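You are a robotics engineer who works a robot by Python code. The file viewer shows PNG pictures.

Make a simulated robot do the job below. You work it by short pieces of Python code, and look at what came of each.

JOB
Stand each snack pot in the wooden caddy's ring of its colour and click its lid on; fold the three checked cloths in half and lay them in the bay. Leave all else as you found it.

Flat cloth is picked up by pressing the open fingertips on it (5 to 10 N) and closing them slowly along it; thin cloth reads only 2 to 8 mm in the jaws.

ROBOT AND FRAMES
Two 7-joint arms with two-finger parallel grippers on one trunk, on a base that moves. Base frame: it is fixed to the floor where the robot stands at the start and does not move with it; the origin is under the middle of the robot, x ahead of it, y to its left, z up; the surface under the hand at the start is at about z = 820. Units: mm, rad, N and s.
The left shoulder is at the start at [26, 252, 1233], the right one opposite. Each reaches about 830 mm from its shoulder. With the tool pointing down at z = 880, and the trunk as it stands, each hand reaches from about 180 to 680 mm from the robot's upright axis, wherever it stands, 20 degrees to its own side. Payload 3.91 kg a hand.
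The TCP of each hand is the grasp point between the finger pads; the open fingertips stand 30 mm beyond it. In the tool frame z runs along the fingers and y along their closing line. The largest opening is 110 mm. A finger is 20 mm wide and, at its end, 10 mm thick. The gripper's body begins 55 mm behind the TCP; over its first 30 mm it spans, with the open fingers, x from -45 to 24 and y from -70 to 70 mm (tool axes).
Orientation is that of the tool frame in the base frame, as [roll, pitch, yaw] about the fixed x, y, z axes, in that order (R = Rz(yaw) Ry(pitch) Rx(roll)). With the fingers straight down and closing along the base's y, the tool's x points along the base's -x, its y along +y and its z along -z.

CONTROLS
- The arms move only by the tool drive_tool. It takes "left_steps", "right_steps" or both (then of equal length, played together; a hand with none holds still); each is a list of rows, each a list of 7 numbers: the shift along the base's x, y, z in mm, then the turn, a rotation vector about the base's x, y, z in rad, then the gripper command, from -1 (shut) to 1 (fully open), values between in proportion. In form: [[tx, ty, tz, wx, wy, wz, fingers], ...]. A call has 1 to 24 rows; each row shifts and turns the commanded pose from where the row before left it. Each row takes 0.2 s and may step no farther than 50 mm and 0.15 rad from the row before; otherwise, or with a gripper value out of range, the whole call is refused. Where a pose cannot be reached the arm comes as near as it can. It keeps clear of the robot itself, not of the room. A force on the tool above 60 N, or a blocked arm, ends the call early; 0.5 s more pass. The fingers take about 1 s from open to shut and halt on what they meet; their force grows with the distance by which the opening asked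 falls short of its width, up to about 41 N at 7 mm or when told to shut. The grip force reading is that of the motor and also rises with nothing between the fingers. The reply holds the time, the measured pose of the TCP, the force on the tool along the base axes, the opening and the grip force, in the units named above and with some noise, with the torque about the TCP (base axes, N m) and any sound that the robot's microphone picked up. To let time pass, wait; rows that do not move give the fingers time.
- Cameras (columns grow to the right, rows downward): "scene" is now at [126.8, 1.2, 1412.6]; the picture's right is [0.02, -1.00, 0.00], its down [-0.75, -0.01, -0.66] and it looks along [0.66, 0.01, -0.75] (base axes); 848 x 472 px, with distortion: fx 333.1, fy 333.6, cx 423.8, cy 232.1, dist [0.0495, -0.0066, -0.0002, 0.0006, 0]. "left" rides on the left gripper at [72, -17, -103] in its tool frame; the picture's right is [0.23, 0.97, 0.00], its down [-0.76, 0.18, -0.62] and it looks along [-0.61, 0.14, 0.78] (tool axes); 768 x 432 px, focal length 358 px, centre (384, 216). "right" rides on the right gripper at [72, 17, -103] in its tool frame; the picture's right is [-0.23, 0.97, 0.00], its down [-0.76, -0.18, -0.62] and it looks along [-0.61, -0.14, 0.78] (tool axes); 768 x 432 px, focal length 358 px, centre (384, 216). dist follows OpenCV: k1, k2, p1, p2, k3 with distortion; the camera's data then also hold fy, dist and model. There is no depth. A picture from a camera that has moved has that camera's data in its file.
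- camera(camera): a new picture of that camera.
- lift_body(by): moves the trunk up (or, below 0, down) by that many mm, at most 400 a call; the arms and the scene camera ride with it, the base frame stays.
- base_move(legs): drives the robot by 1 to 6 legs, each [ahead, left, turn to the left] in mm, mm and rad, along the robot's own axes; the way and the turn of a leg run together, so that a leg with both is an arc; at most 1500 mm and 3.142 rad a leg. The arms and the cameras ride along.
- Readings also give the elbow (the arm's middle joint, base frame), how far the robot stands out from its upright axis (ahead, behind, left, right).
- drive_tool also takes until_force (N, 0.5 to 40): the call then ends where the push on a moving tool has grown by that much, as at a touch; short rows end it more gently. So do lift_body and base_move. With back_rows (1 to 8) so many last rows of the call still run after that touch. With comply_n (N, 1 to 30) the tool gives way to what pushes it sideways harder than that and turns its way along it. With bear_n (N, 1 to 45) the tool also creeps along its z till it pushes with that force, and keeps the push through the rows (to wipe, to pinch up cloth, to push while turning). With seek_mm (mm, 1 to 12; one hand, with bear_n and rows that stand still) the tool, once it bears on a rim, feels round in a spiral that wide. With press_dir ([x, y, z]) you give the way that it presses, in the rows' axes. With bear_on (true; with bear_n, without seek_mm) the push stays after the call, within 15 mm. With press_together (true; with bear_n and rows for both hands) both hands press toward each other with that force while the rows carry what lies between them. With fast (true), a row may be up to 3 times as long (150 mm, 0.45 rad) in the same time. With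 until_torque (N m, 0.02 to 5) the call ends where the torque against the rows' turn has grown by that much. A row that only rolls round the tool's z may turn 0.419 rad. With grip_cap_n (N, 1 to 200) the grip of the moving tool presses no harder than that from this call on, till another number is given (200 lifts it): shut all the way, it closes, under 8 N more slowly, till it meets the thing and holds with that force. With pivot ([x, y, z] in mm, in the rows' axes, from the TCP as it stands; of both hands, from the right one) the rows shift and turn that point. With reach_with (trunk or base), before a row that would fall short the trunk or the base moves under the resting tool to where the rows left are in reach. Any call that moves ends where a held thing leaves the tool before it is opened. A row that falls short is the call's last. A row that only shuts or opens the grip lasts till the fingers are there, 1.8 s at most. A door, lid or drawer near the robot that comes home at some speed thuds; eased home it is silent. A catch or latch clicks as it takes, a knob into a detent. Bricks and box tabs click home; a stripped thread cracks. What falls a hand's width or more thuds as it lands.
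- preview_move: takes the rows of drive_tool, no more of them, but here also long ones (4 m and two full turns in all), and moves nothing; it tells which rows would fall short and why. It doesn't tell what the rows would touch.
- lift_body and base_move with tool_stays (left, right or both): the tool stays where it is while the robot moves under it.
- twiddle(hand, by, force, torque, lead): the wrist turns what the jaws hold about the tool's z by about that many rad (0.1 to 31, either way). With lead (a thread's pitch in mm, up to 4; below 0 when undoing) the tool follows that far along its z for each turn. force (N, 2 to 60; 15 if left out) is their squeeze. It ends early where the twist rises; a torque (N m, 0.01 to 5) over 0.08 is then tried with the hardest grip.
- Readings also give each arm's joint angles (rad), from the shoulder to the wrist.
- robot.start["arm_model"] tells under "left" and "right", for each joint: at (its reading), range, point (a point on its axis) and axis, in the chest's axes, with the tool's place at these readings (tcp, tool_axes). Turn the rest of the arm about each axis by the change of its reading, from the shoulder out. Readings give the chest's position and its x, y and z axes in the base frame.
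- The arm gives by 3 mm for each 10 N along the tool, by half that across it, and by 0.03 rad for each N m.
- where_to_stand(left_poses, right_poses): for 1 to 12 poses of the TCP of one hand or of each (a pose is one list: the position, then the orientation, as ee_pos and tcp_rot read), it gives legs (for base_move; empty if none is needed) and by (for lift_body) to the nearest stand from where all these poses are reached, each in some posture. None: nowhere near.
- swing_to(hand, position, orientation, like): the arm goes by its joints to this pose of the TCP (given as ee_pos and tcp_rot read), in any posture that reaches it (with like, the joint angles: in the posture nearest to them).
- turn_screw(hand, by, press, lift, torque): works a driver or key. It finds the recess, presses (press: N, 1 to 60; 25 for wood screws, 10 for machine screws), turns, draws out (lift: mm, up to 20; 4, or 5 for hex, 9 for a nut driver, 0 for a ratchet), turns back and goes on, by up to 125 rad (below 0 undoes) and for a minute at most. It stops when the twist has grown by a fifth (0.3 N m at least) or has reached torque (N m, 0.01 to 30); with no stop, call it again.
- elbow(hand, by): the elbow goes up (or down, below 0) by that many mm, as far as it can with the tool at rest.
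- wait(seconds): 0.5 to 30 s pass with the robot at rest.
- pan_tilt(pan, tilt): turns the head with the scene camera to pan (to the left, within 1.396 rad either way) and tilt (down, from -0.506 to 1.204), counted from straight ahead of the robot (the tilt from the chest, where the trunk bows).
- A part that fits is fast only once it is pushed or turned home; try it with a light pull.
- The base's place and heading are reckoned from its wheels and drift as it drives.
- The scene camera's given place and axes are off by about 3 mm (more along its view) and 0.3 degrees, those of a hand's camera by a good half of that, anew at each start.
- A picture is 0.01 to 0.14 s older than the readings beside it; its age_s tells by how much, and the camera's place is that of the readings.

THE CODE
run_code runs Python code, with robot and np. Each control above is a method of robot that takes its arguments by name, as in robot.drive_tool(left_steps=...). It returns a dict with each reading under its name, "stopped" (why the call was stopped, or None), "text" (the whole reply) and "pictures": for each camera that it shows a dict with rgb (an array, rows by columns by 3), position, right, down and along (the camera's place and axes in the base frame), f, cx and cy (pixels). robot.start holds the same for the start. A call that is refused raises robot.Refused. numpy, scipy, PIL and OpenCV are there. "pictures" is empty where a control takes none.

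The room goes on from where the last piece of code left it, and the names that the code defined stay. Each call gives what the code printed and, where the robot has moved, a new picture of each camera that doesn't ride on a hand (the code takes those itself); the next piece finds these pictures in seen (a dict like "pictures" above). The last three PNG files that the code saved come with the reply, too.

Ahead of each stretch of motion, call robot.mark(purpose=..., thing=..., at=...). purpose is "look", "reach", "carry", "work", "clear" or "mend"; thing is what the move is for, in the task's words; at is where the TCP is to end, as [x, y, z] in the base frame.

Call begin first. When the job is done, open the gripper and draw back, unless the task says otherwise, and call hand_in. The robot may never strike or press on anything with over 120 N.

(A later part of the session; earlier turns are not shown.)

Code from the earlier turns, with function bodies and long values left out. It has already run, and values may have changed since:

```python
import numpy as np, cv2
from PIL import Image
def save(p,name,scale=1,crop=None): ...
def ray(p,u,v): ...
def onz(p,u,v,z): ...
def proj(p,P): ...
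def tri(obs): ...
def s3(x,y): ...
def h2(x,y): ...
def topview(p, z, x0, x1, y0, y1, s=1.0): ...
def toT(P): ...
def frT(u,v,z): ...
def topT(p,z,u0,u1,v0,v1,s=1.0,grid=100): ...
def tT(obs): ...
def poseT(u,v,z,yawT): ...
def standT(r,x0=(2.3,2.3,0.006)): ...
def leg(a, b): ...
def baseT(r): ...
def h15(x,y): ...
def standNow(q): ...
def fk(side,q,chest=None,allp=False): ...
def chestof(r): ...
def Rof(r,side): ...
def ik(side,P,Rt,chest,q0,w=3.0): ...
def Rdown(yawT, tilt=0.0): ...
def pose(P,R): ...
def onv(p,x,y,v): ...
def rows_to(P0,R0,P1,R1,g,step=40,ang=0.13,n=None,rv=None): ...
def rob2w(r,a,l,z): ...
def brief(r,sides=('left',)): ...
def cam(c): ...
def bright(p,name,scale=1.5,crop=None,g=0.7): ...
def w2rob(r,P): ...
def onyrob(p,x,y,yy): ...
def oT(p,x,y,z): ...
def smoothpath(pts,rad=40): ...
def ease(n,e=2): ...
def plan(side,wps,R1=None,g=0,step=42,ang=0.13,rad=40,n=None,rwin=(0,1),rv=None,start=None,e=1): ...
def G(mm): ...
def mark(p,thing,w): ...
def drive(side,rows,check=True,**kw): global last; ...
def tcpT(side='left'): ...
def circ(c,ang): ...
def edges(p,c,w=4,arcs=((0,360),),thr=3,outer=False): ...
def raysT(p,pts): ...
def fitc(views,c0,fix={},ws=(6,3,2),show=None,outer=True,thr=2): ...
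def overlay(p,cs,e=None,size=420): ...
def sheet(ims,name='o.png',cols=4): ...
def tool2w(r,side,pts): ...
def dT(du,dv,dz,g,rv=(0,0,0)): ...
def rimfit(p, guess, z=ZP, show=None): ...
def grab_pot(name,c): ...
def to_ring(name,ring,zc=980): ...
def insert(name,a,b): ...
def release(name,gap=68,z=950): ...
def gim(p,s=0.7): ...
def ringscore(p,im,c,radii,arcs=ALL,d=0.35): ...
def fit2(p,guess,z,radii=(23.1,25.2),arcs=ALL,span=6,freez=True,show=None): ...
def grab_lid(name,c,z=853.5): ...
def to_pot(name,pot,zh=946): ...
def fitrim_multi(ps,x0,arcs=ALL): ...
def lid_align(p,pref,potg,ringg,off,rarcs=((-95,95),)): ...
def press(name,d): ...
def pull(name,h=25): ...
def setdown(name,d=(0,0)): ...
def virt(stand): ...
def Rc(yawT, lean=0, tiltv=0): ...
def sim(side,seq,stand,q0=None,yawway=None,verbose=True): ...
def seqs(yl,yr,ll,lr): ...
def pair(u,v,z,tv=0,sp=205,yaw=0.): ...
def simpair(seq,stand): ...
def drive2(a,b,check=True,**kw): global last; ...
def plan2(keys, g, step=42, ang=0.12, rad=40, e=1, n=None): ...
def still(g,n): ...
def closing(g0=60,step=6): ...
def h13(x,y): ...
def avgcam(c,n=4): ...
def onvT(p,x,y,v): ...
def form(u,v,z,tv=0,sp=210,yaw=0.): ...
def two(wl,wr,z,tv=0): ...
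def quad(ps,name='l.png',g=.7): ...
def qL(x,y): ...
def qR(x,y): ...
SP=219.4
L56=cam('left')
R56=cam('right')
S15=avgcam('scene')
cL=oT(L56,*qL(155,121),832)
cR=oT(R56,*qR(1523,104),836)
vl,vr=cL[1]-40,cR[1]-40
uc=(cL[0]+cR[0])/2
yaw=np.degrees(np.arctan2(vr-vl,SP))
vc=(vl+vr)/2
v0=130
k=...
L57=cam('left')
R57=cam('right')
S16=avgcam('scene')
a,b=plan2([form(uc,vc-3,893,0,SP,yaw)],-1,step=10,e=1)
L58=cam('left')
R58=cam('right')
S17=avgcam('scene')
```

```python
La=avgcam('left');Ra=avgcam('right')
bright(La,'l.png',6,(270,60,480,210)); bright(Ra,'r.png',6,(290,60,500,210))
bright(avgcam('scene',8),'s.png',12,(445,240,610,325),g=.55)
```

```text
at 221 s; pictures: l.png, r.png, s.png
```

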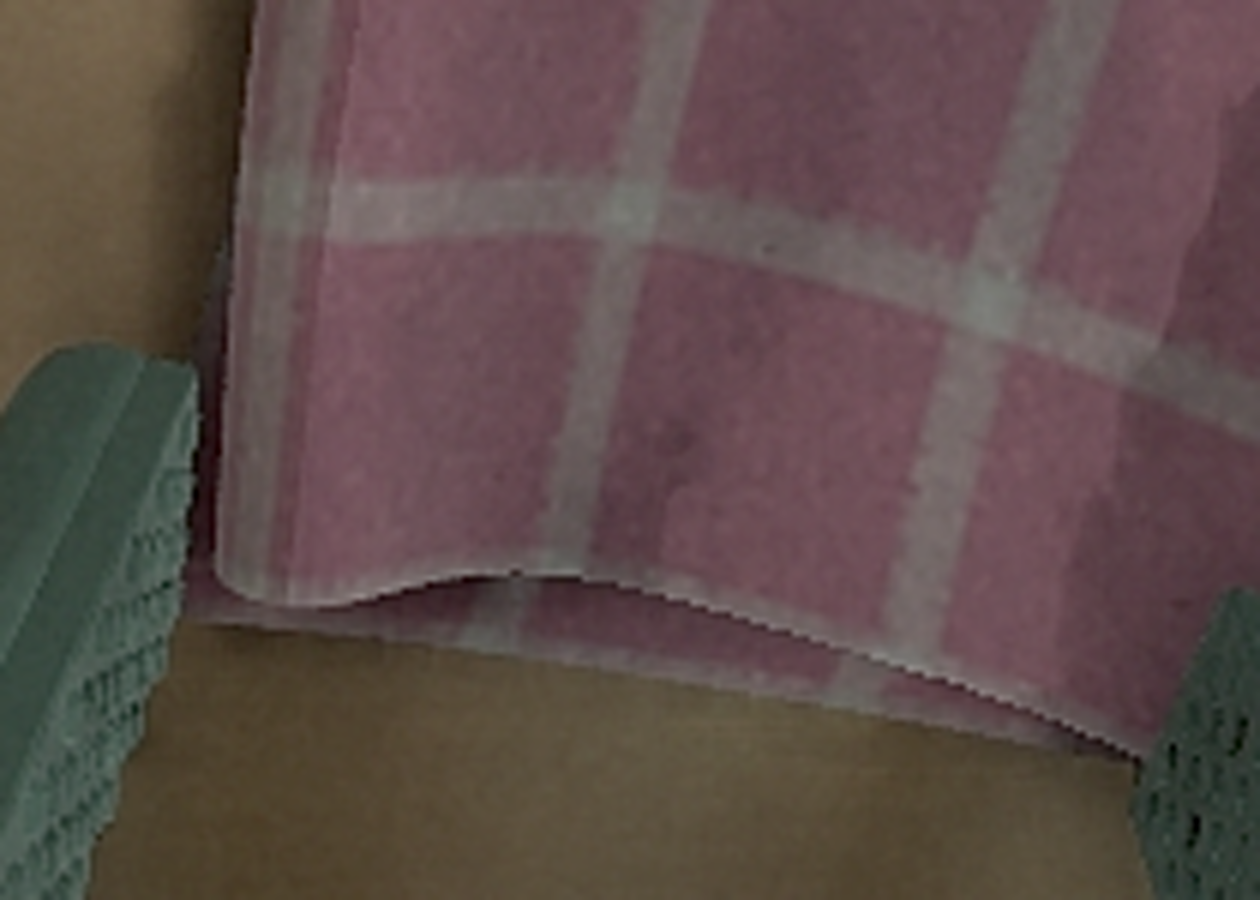

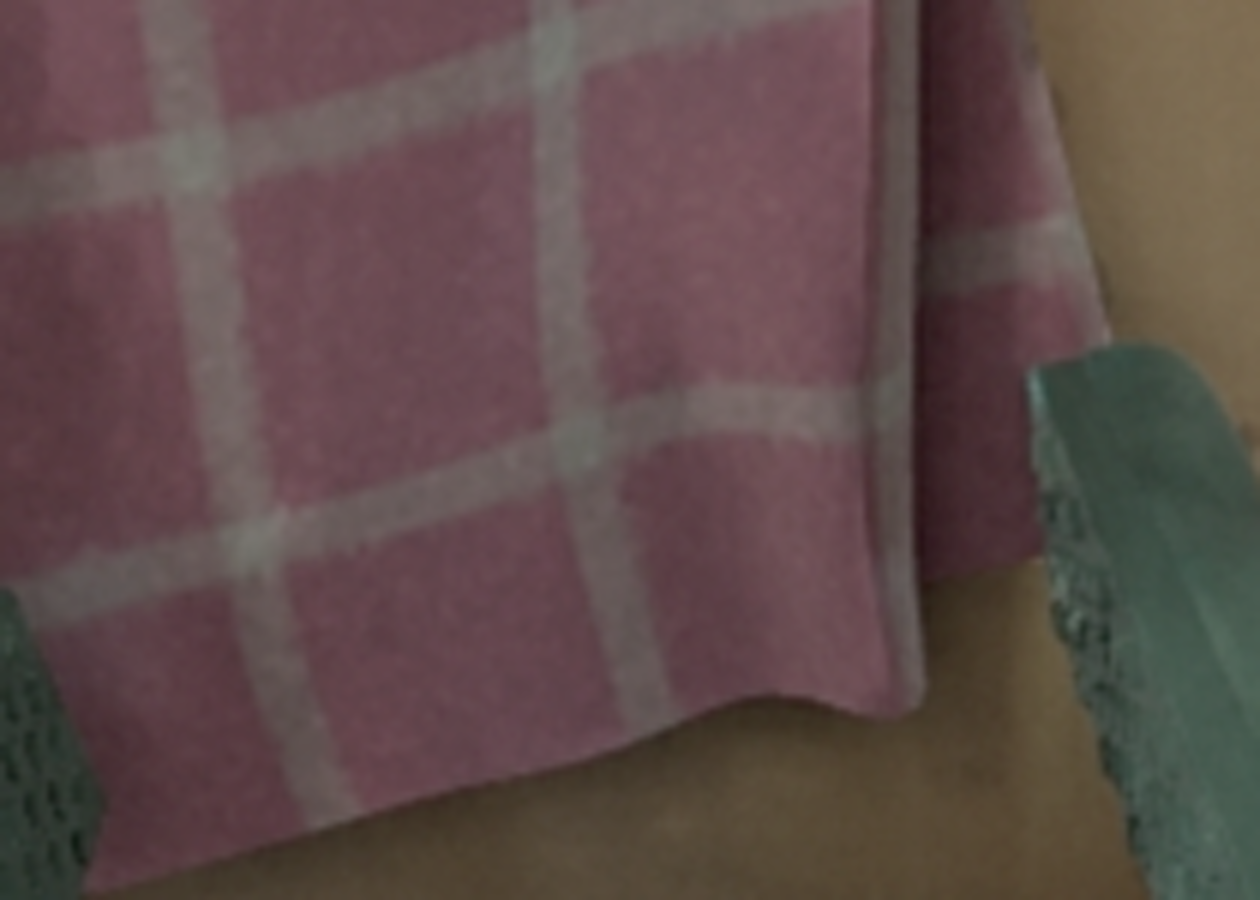

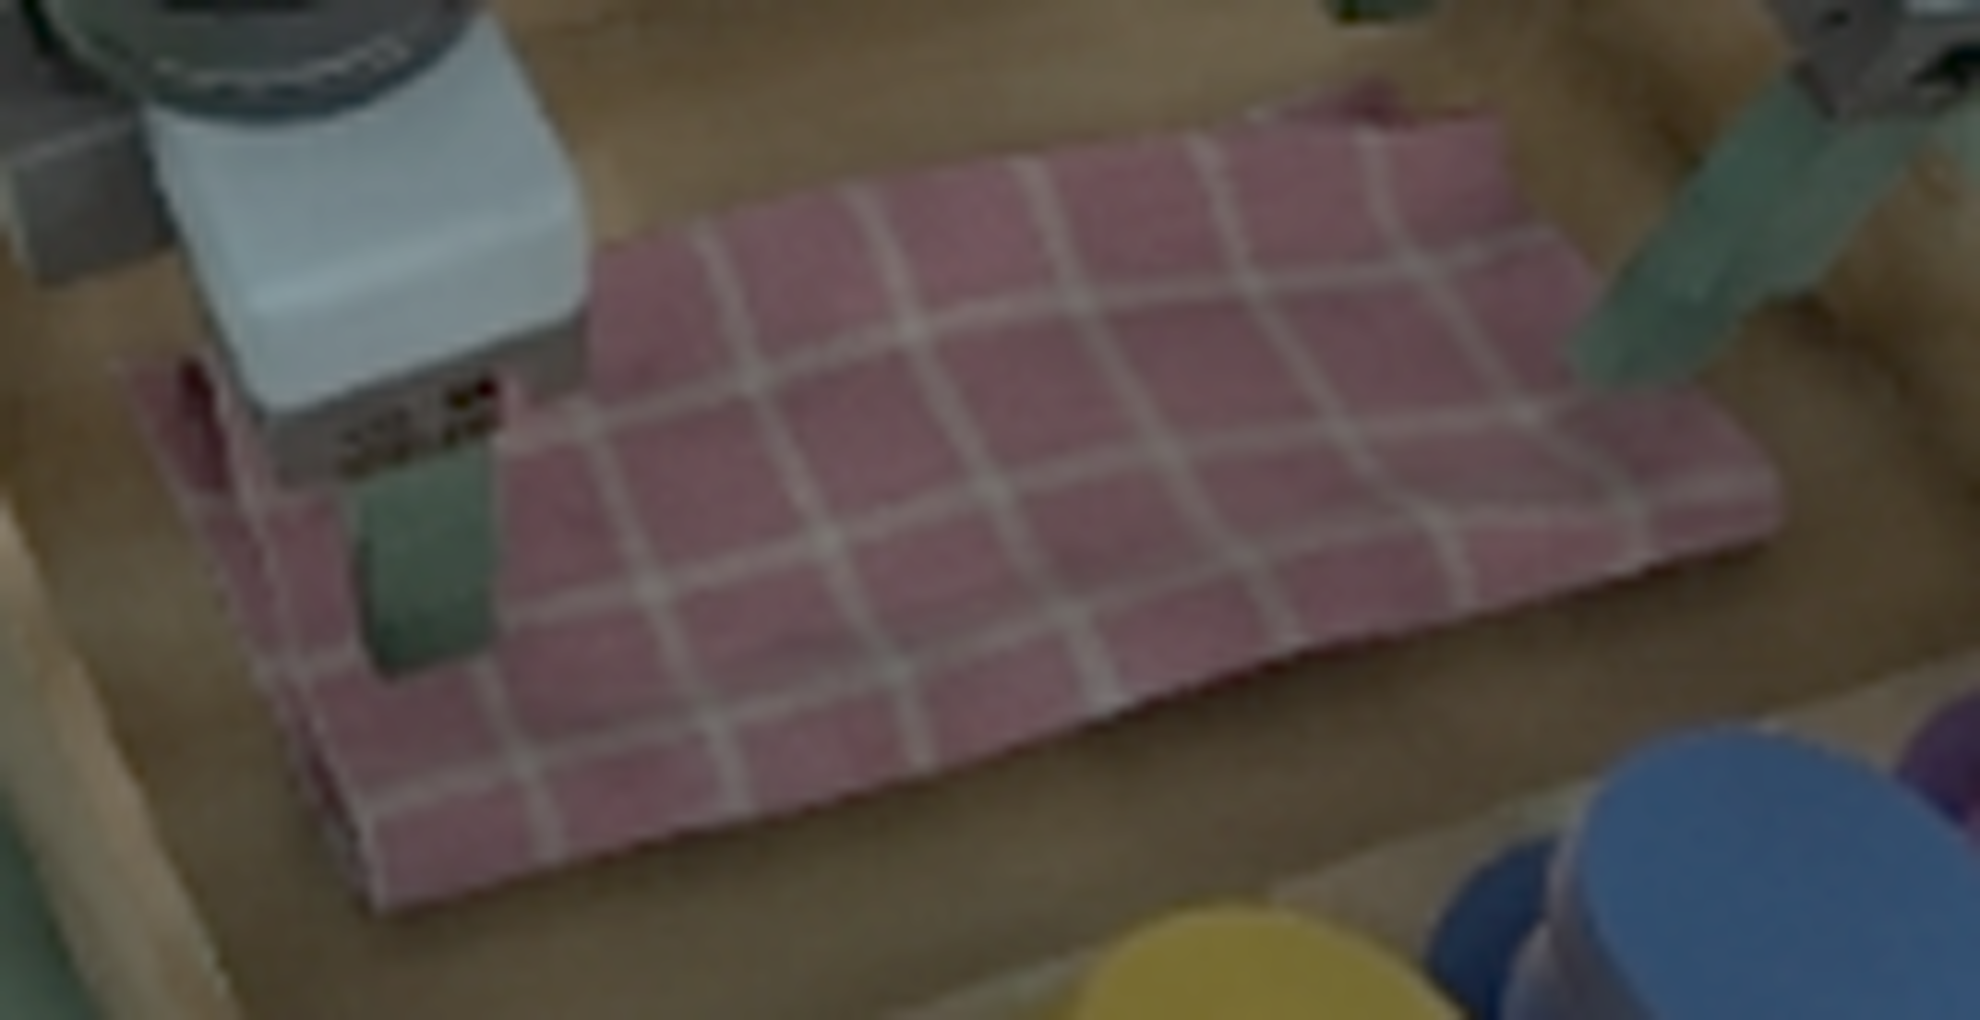

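```python
oL=oT(La,270+222/6,60+480/6,841); oR=oT(Ra,290+920/6,60+550/6,845); print(oL,oR, oT(La,270+585/6,60+450/6,837),oT(Ra,290+610/6,60+560/6,841))
wl,wr=(646,oL[1]-12),(865,oR[1]-12)
mark('mend','pink checked cloth',(*wl,868))
a,b=plan2([two(wl,wr,888),two(wl,wr,868)],G(38),step=14,e=1,rad=8)
drive2(a,b)
L59=cam('left');R59=cam('right')
cl=[dT(0,-1,0,G(33)),dT(0,-1,1,G(28)),dT(0,-1,1.5,G(23)),dT(0,-1,1.5,G(18)),dT(0,-1,2,G(13)),dT(0,0,1.5,-1),dT(0,0,0,-1)]
drive2(cl,cl,check=False)
L60=cam('left');R60=cam('right'); quad([L59,R59,L60,R60])
bright(avgcam('scene',6),'s.png',8,(440,220,620,330),g=.55)
```

```text
[646.84 260.25 841.  ] [874.13 236.68 845.  ] [651.97 232.25 837.  ] [869.08 212.04 841.  ]
t 222.5 stopped: None
left T [645.99 248.25 868.  ] yawT 173.8 zaxis [0.174, -0.02, -0.985] F [-0.3, -0.8, 0.1] gap 38.4 grip 0.0 q [1.494, -0.044, -1.623, 1.014, -1.785, 1.201, -0.264] elbow [ 320.59  180.75 1124.2 ]
right T [865.37 224.91 871.7 ] yawT 353.8 zaxis [-0.173, 0.024, -0.985] F [0.2, -0.1, 0.3] gap 37.8 grip 0.0 q [1.405, 0.663, -1.365, 1.134, -1.669, 1.342, -1.368] elbow [ 908.09  -81.51 1123.8 ]
>> left joints allow a turn about the tool's z of: [2.618, -3.316]
>> right joints allow a turn about the tool's z of: [4.363, -1.571]
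t 224.7 stopped: None
left T [645.35 242.82 875.5 ] yawT 173.8 zaxis [0.172, -0.017, -0.985] F [-0.3, -0.3, 0.2] gap 2.2 grip 40.9 q [1.506, -0.031, -1.623, 1.058, -1.789, 1.213, -0.232] elbow [ 317.31  183.85 1126.9 ]
right T [865.03 219.82 881.  ] yawT 353.7 zaxis [-0.171, 0.025, -0.985] F [-0.2, -0.5, 2.4] gap 2.2 grip 40.7 q [1.412, 0.688, -1.361, 1.182, -1.669, 1.356, -1.346] elbow [ 913.51  -87.   1127.1 ]
>> left joints allow a turn about the tool's z of: [2.793, -3.316]
>> right joints allow a turn about the tool's z of: [4.363, -1.571]
at 225 s; pictures: scene, l.png, s.png
```

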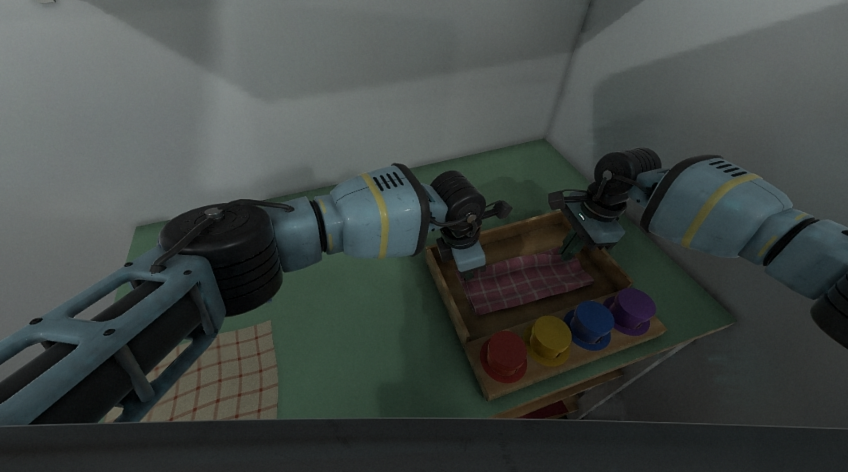

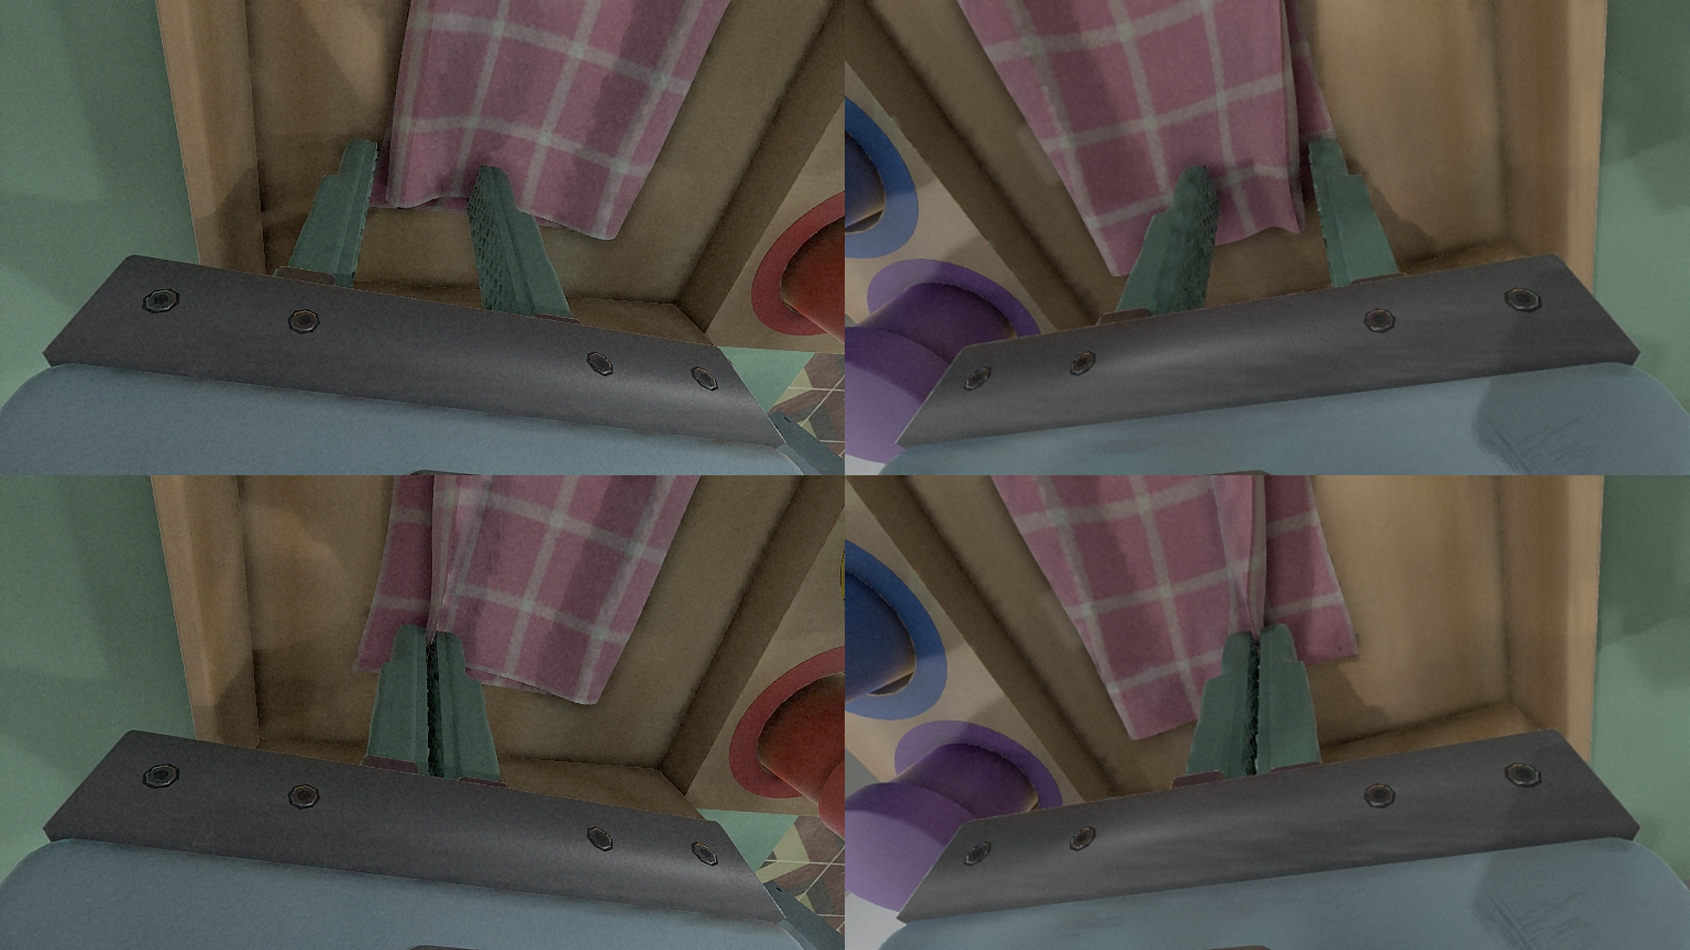

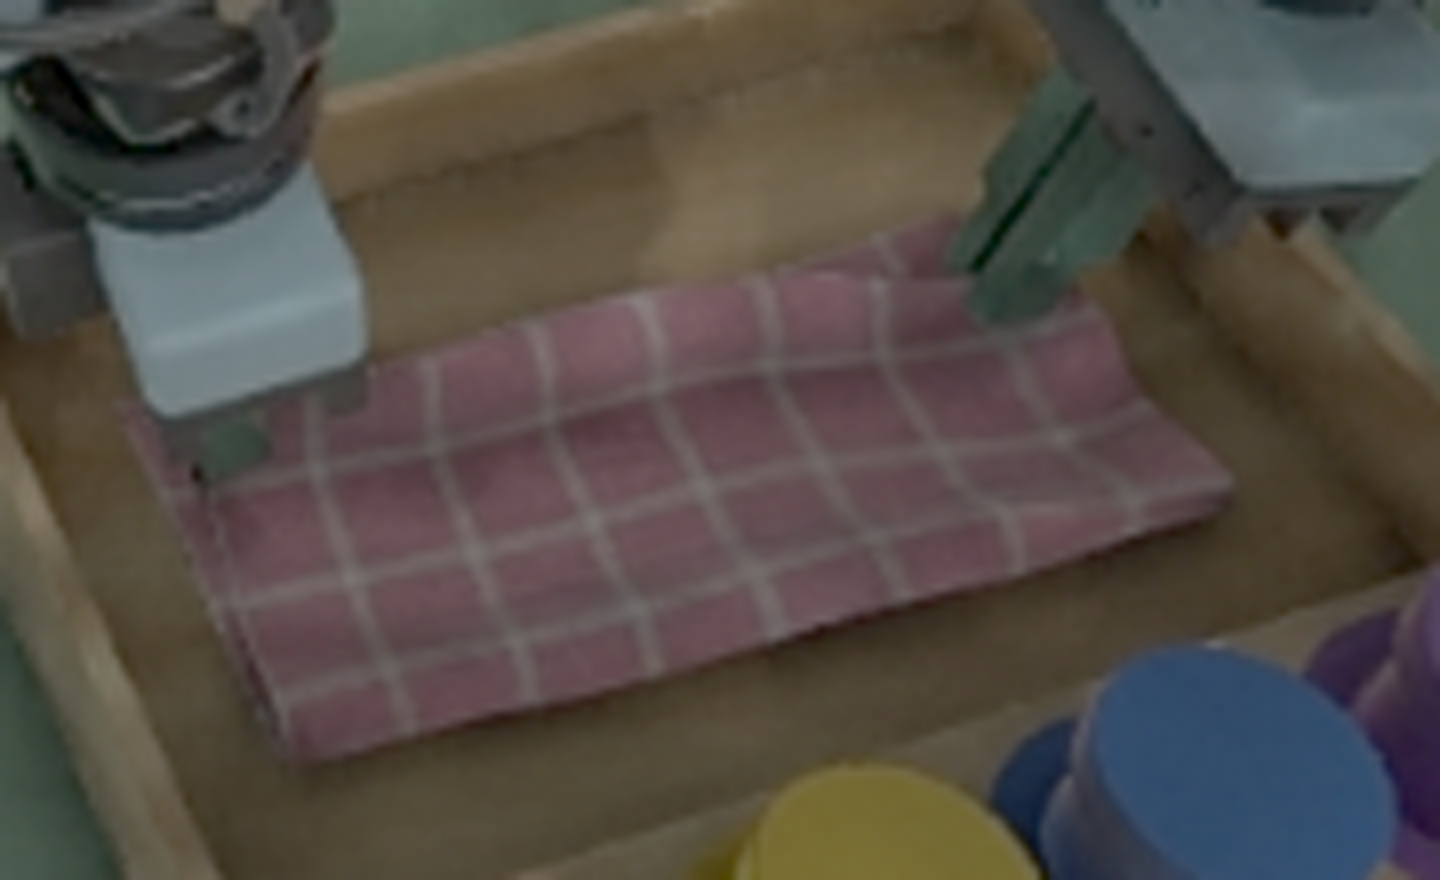

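```python
mark('mend','pink checked cloth',(645,240,891))
cl=[dT(0,-1,7,-1),dT(0,-2,8,-1)]
drive2(cl,cl,check=False)
L61=cam('left');R61=cam('right')
bright(dict(rgb=np.hstack([L61['rgb'][0:230,280:490],R61['rgb'][0:230,280:490]])),'l.png',4)
bright(avgcam('scene',6),'s.png',8,(440,220,620,330),g=.55)
```

```text
t 225.5 stopped: None
left T [645.57 240.65 890.6 ] yawT 173.8 zaxis [0.172, -0.017, -0.985] F [0.3, -0.3, -0.3] gap 2.2 grip 40.8 q [1.529, -0.021, -1.613, 1.098, -1.782, 1.236, -0.208] elbow [ 314.81  187.16 1134.9 ]
right T [864.52 216.5  895.4 ] yawT 353.8 zaxis [-0.173, 0.025, -0.985] F [-0.1, 0.0, 0.2] gap 2.0 grip 41.1 q [1.428, 0.712, -1.354, 1.229, -1.663, 1.377, -1.323] elbow [ 919.74  -91.84 1133.  ]
>> left joints allow a turn about the tool's z of: [2.793, -3.316]
>> right joints allow a turn about the tool's z of: [4.363, -1.571]
at 226 s; pictures: scene, l.png, s.png
```

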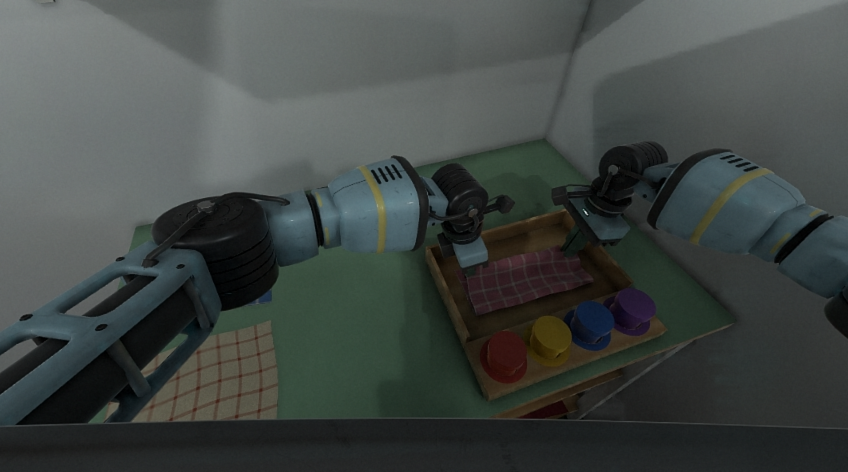

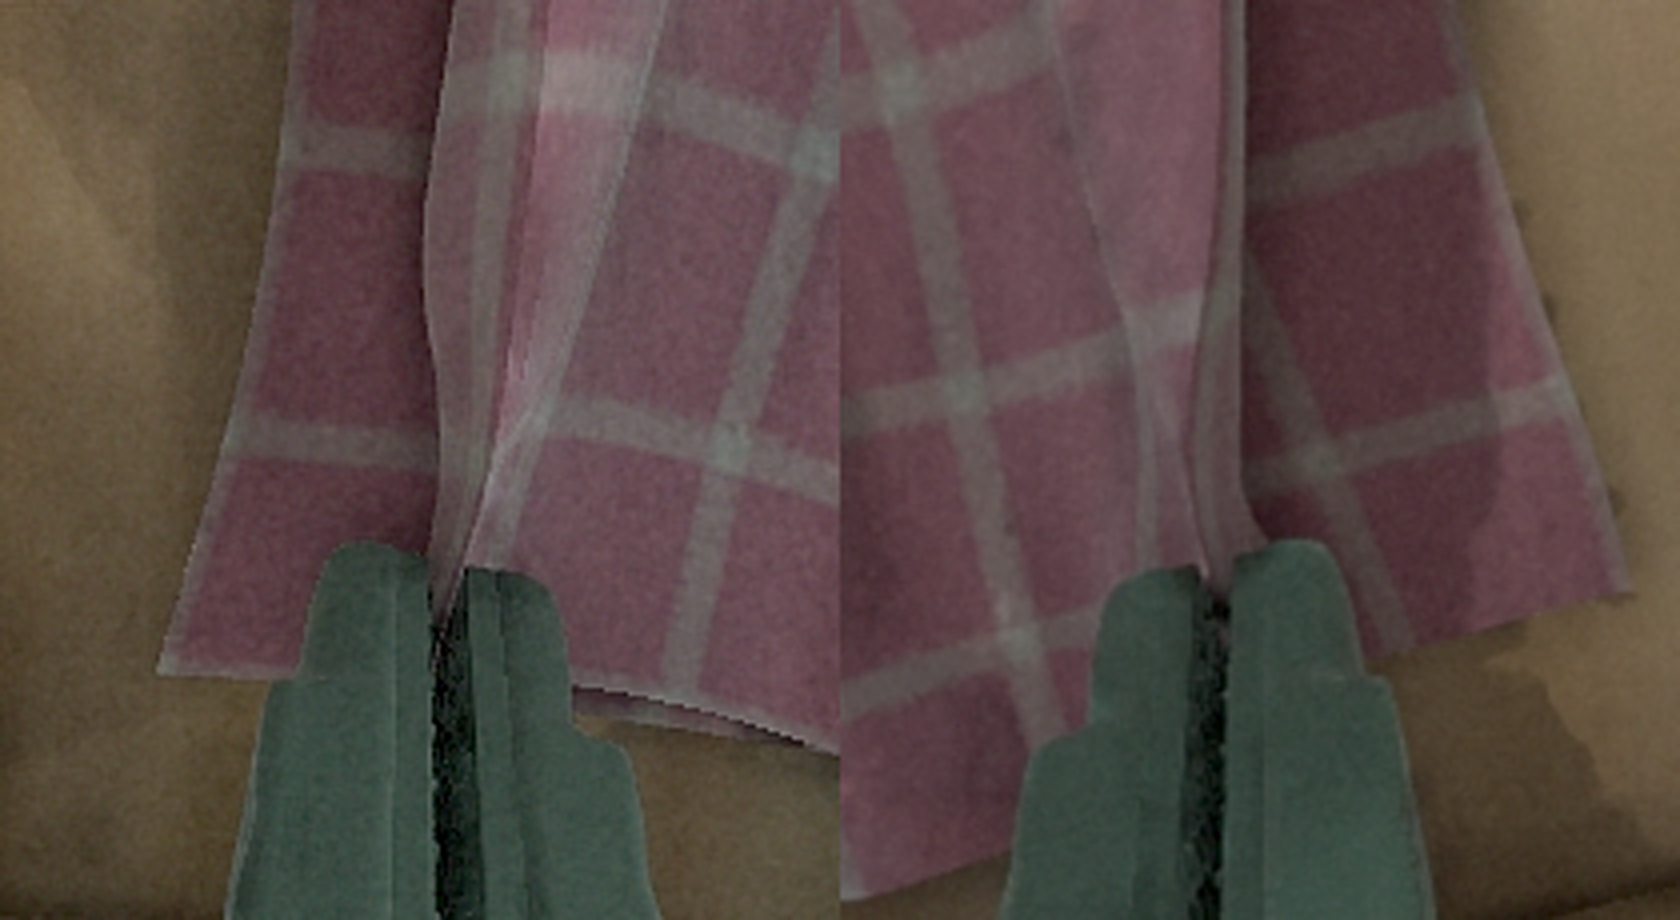

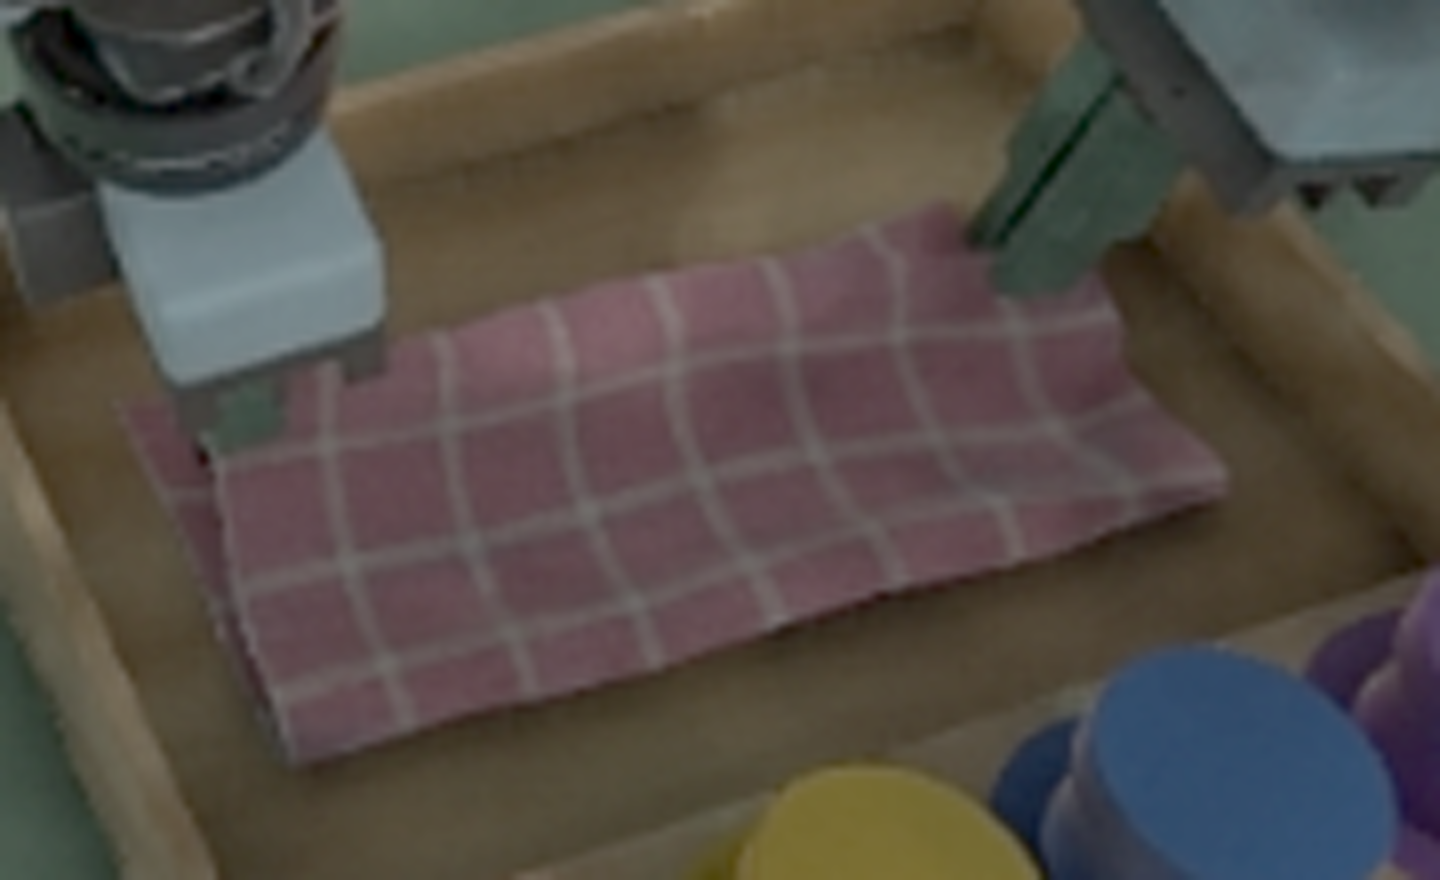

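```python
SP=220; uc=755.3
k=[form(uc,245,886,0,SP,-5.5),form(uc,242,879,0,SP,-5.5),form(uc,228,867,0,SP,-5.5)]
mark('mend','pink checked cloth',k[-1][0][0])
a,b=plan2(k,-1,step=7,e=1,rad=4); print(len(a))
drive2(a,b)
L62=cam('left');R62=cam('right')
bright(dict(rgb=np.hstack([L62['rgb'][0:230,280:490],R62['rgb'][0:230,280:490]])),'l.png',4)
```

```text
8
t 227.8 stopped: None
left T [646.9  238.38 868.2 ] yawT 174.2 zaxis [0.179, -0.013, -0.984] F [2.0, -0.8, 3.3] gap 2.2 grip 40.8 q [1.492, -0.037, -1.632, 1.061, -1.803, 1.197, -0.213] elbow [ 318.12  181.27 1122.9 ]
right T [864.59 217.92 871.6 ] yawT 354.5 zaxis [-0.173, 0.013, -0.985] F [-0.7, 1.6, 2.2] gap 2.0 grip 40.8 q [1.398, 0.679, -1.365, 1.162, -1.67, 1.349, -1.368] elbow [ 911.67  -85.36 1123.1 ]
>> left joints allow a turn about the tool's z of: [2.793, -3.316]
>> right joints allow a turn about the tool's z of: [4.363, -1.571]
at 228 s; pictures: scene, l.png
```

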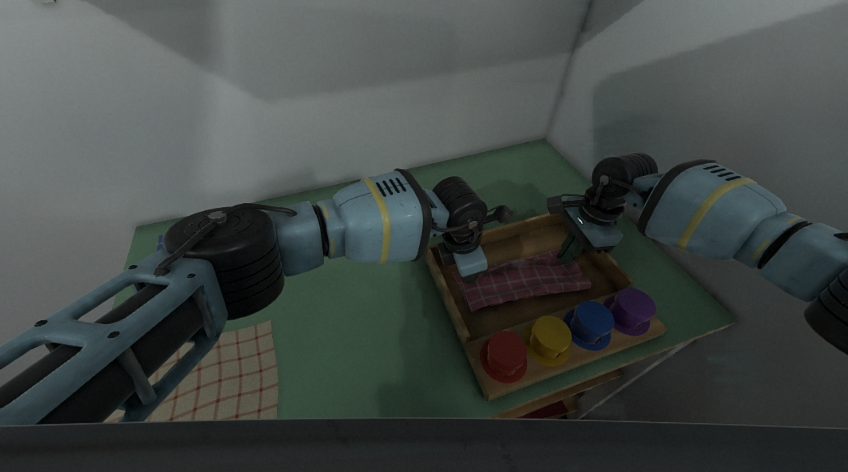

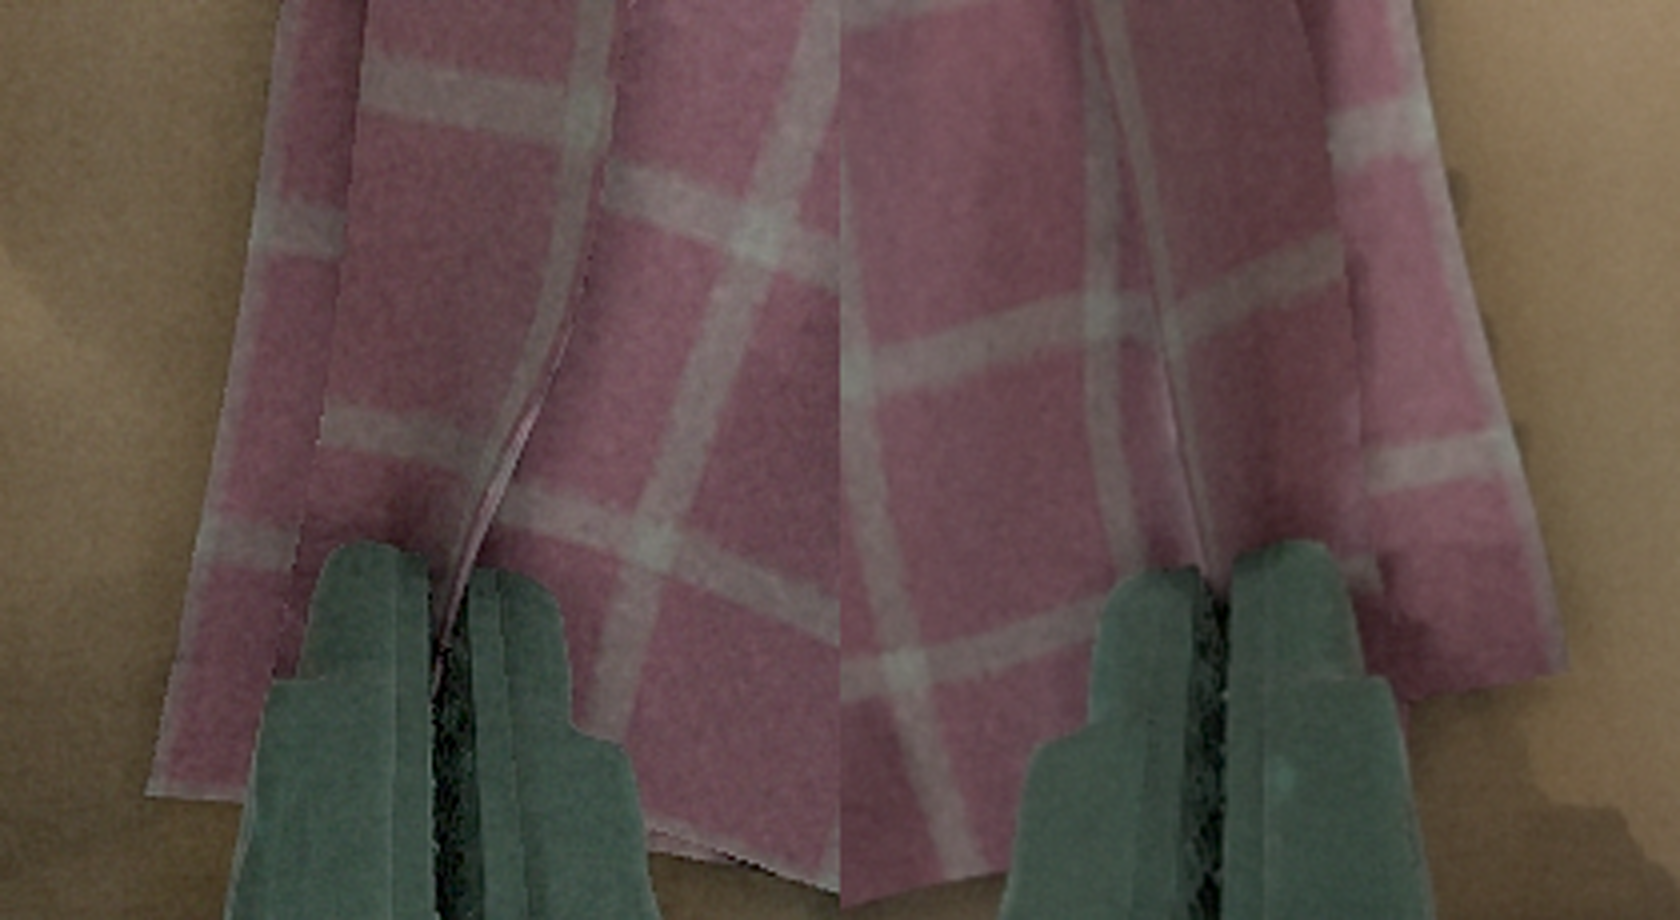

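```python
mark('mend','pink checked cloth',(647,247,866))
op=[dT(0,3,0,G(14)),dT(0,2,0,G(20)),dT(0,2,0,G(26)),dT(0,1.5,0,G(31)),dT(0,0.3,0,G(31))]
drive2(op,op,check=False,bear_n=3)
L63=cam('left');R63=cam('right')
k=[form(uc,236,895,0,SP,-5.5),form(uc-10,222,985,0,SP,0)]
mark('clear','pink checked cloth',k[-1][0][0])
a,b=plan2(k,G(36),step=28,e=2,rad=15)
drive2(a,b)
L64=cam('left');R64=cam('right'); quad([L63,R63,L64,R64])
S18=avgcam('scene');bright(S18,'s.png',6,(420,200,650,360))
Image.fromarray(np.hstack([topT(L64,834,560,960,60,360,2,50),topT(R64,838,560,960,60,360,2,50),topT(S18,840,560,960,60,360,2,50)])).save('t.png')
```

```text
t 229.2 stopped: None
left T [646.79 247.06 863.5 ] yawT 174.7 zaxis [0.176, -0.018, -0.984] F [0.4, -0.7, 0.6] gap 31.2 grip 0.3 q [1.487, -0.047, -1.625, 1.009, -1.791, 1.19, -0.25] elbow [ 321.37  178.79 1120.9 ]
right T [864.2  226.49 868.2 ] yawT 354.4 zaxis [-0.173, 0.011, -0.985] F [-0.1, -0.2, 0.4] gap 31.2 grip 0.1 q [1.403, 0.646, -1.365, 1.107, -1.67, 1.349, -1.389] elbow [ 904.41  -77.38 1122.1 ]
>> left joints allow a turn about the tool's z of: [2.618, -3.316]
>> right joints allow a turn about the tool's z of: [4.363, -1.571]
t 231.0 stopped: None
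left T [634.58 222.29 984.7 ] yawT 179.9 zaxis [0.175, 0.003, -0.985] F [0.0, -0.3, -0.2] gap 36.2 grip 0.0 q [1.667, 0.061, -1.543, 1.351, -1.737, 1.379, 0.052] elbow [ 293.58  207.78 1180.9 ]
right T [855.63 221.78 988.9 ] yawT 0.1 zaxis [-0.168, 0.001, -0.986] F [0.0, 0.1, 0.1] gap 36.2 grip 0.1 q [1.569, 0.726, -1.314, 1.307, -1.609, 1.566, -1.351] elbow [ 925.73  -85.26 1171.9 ]
>> left joints allow a turn about the tool's z of: [2.967, -2.967]
>> right joints allow a turn about the tool's z of: [4.363, -1.571]
at 231 s; pictures: scene, l.png, s.png, t.png
```

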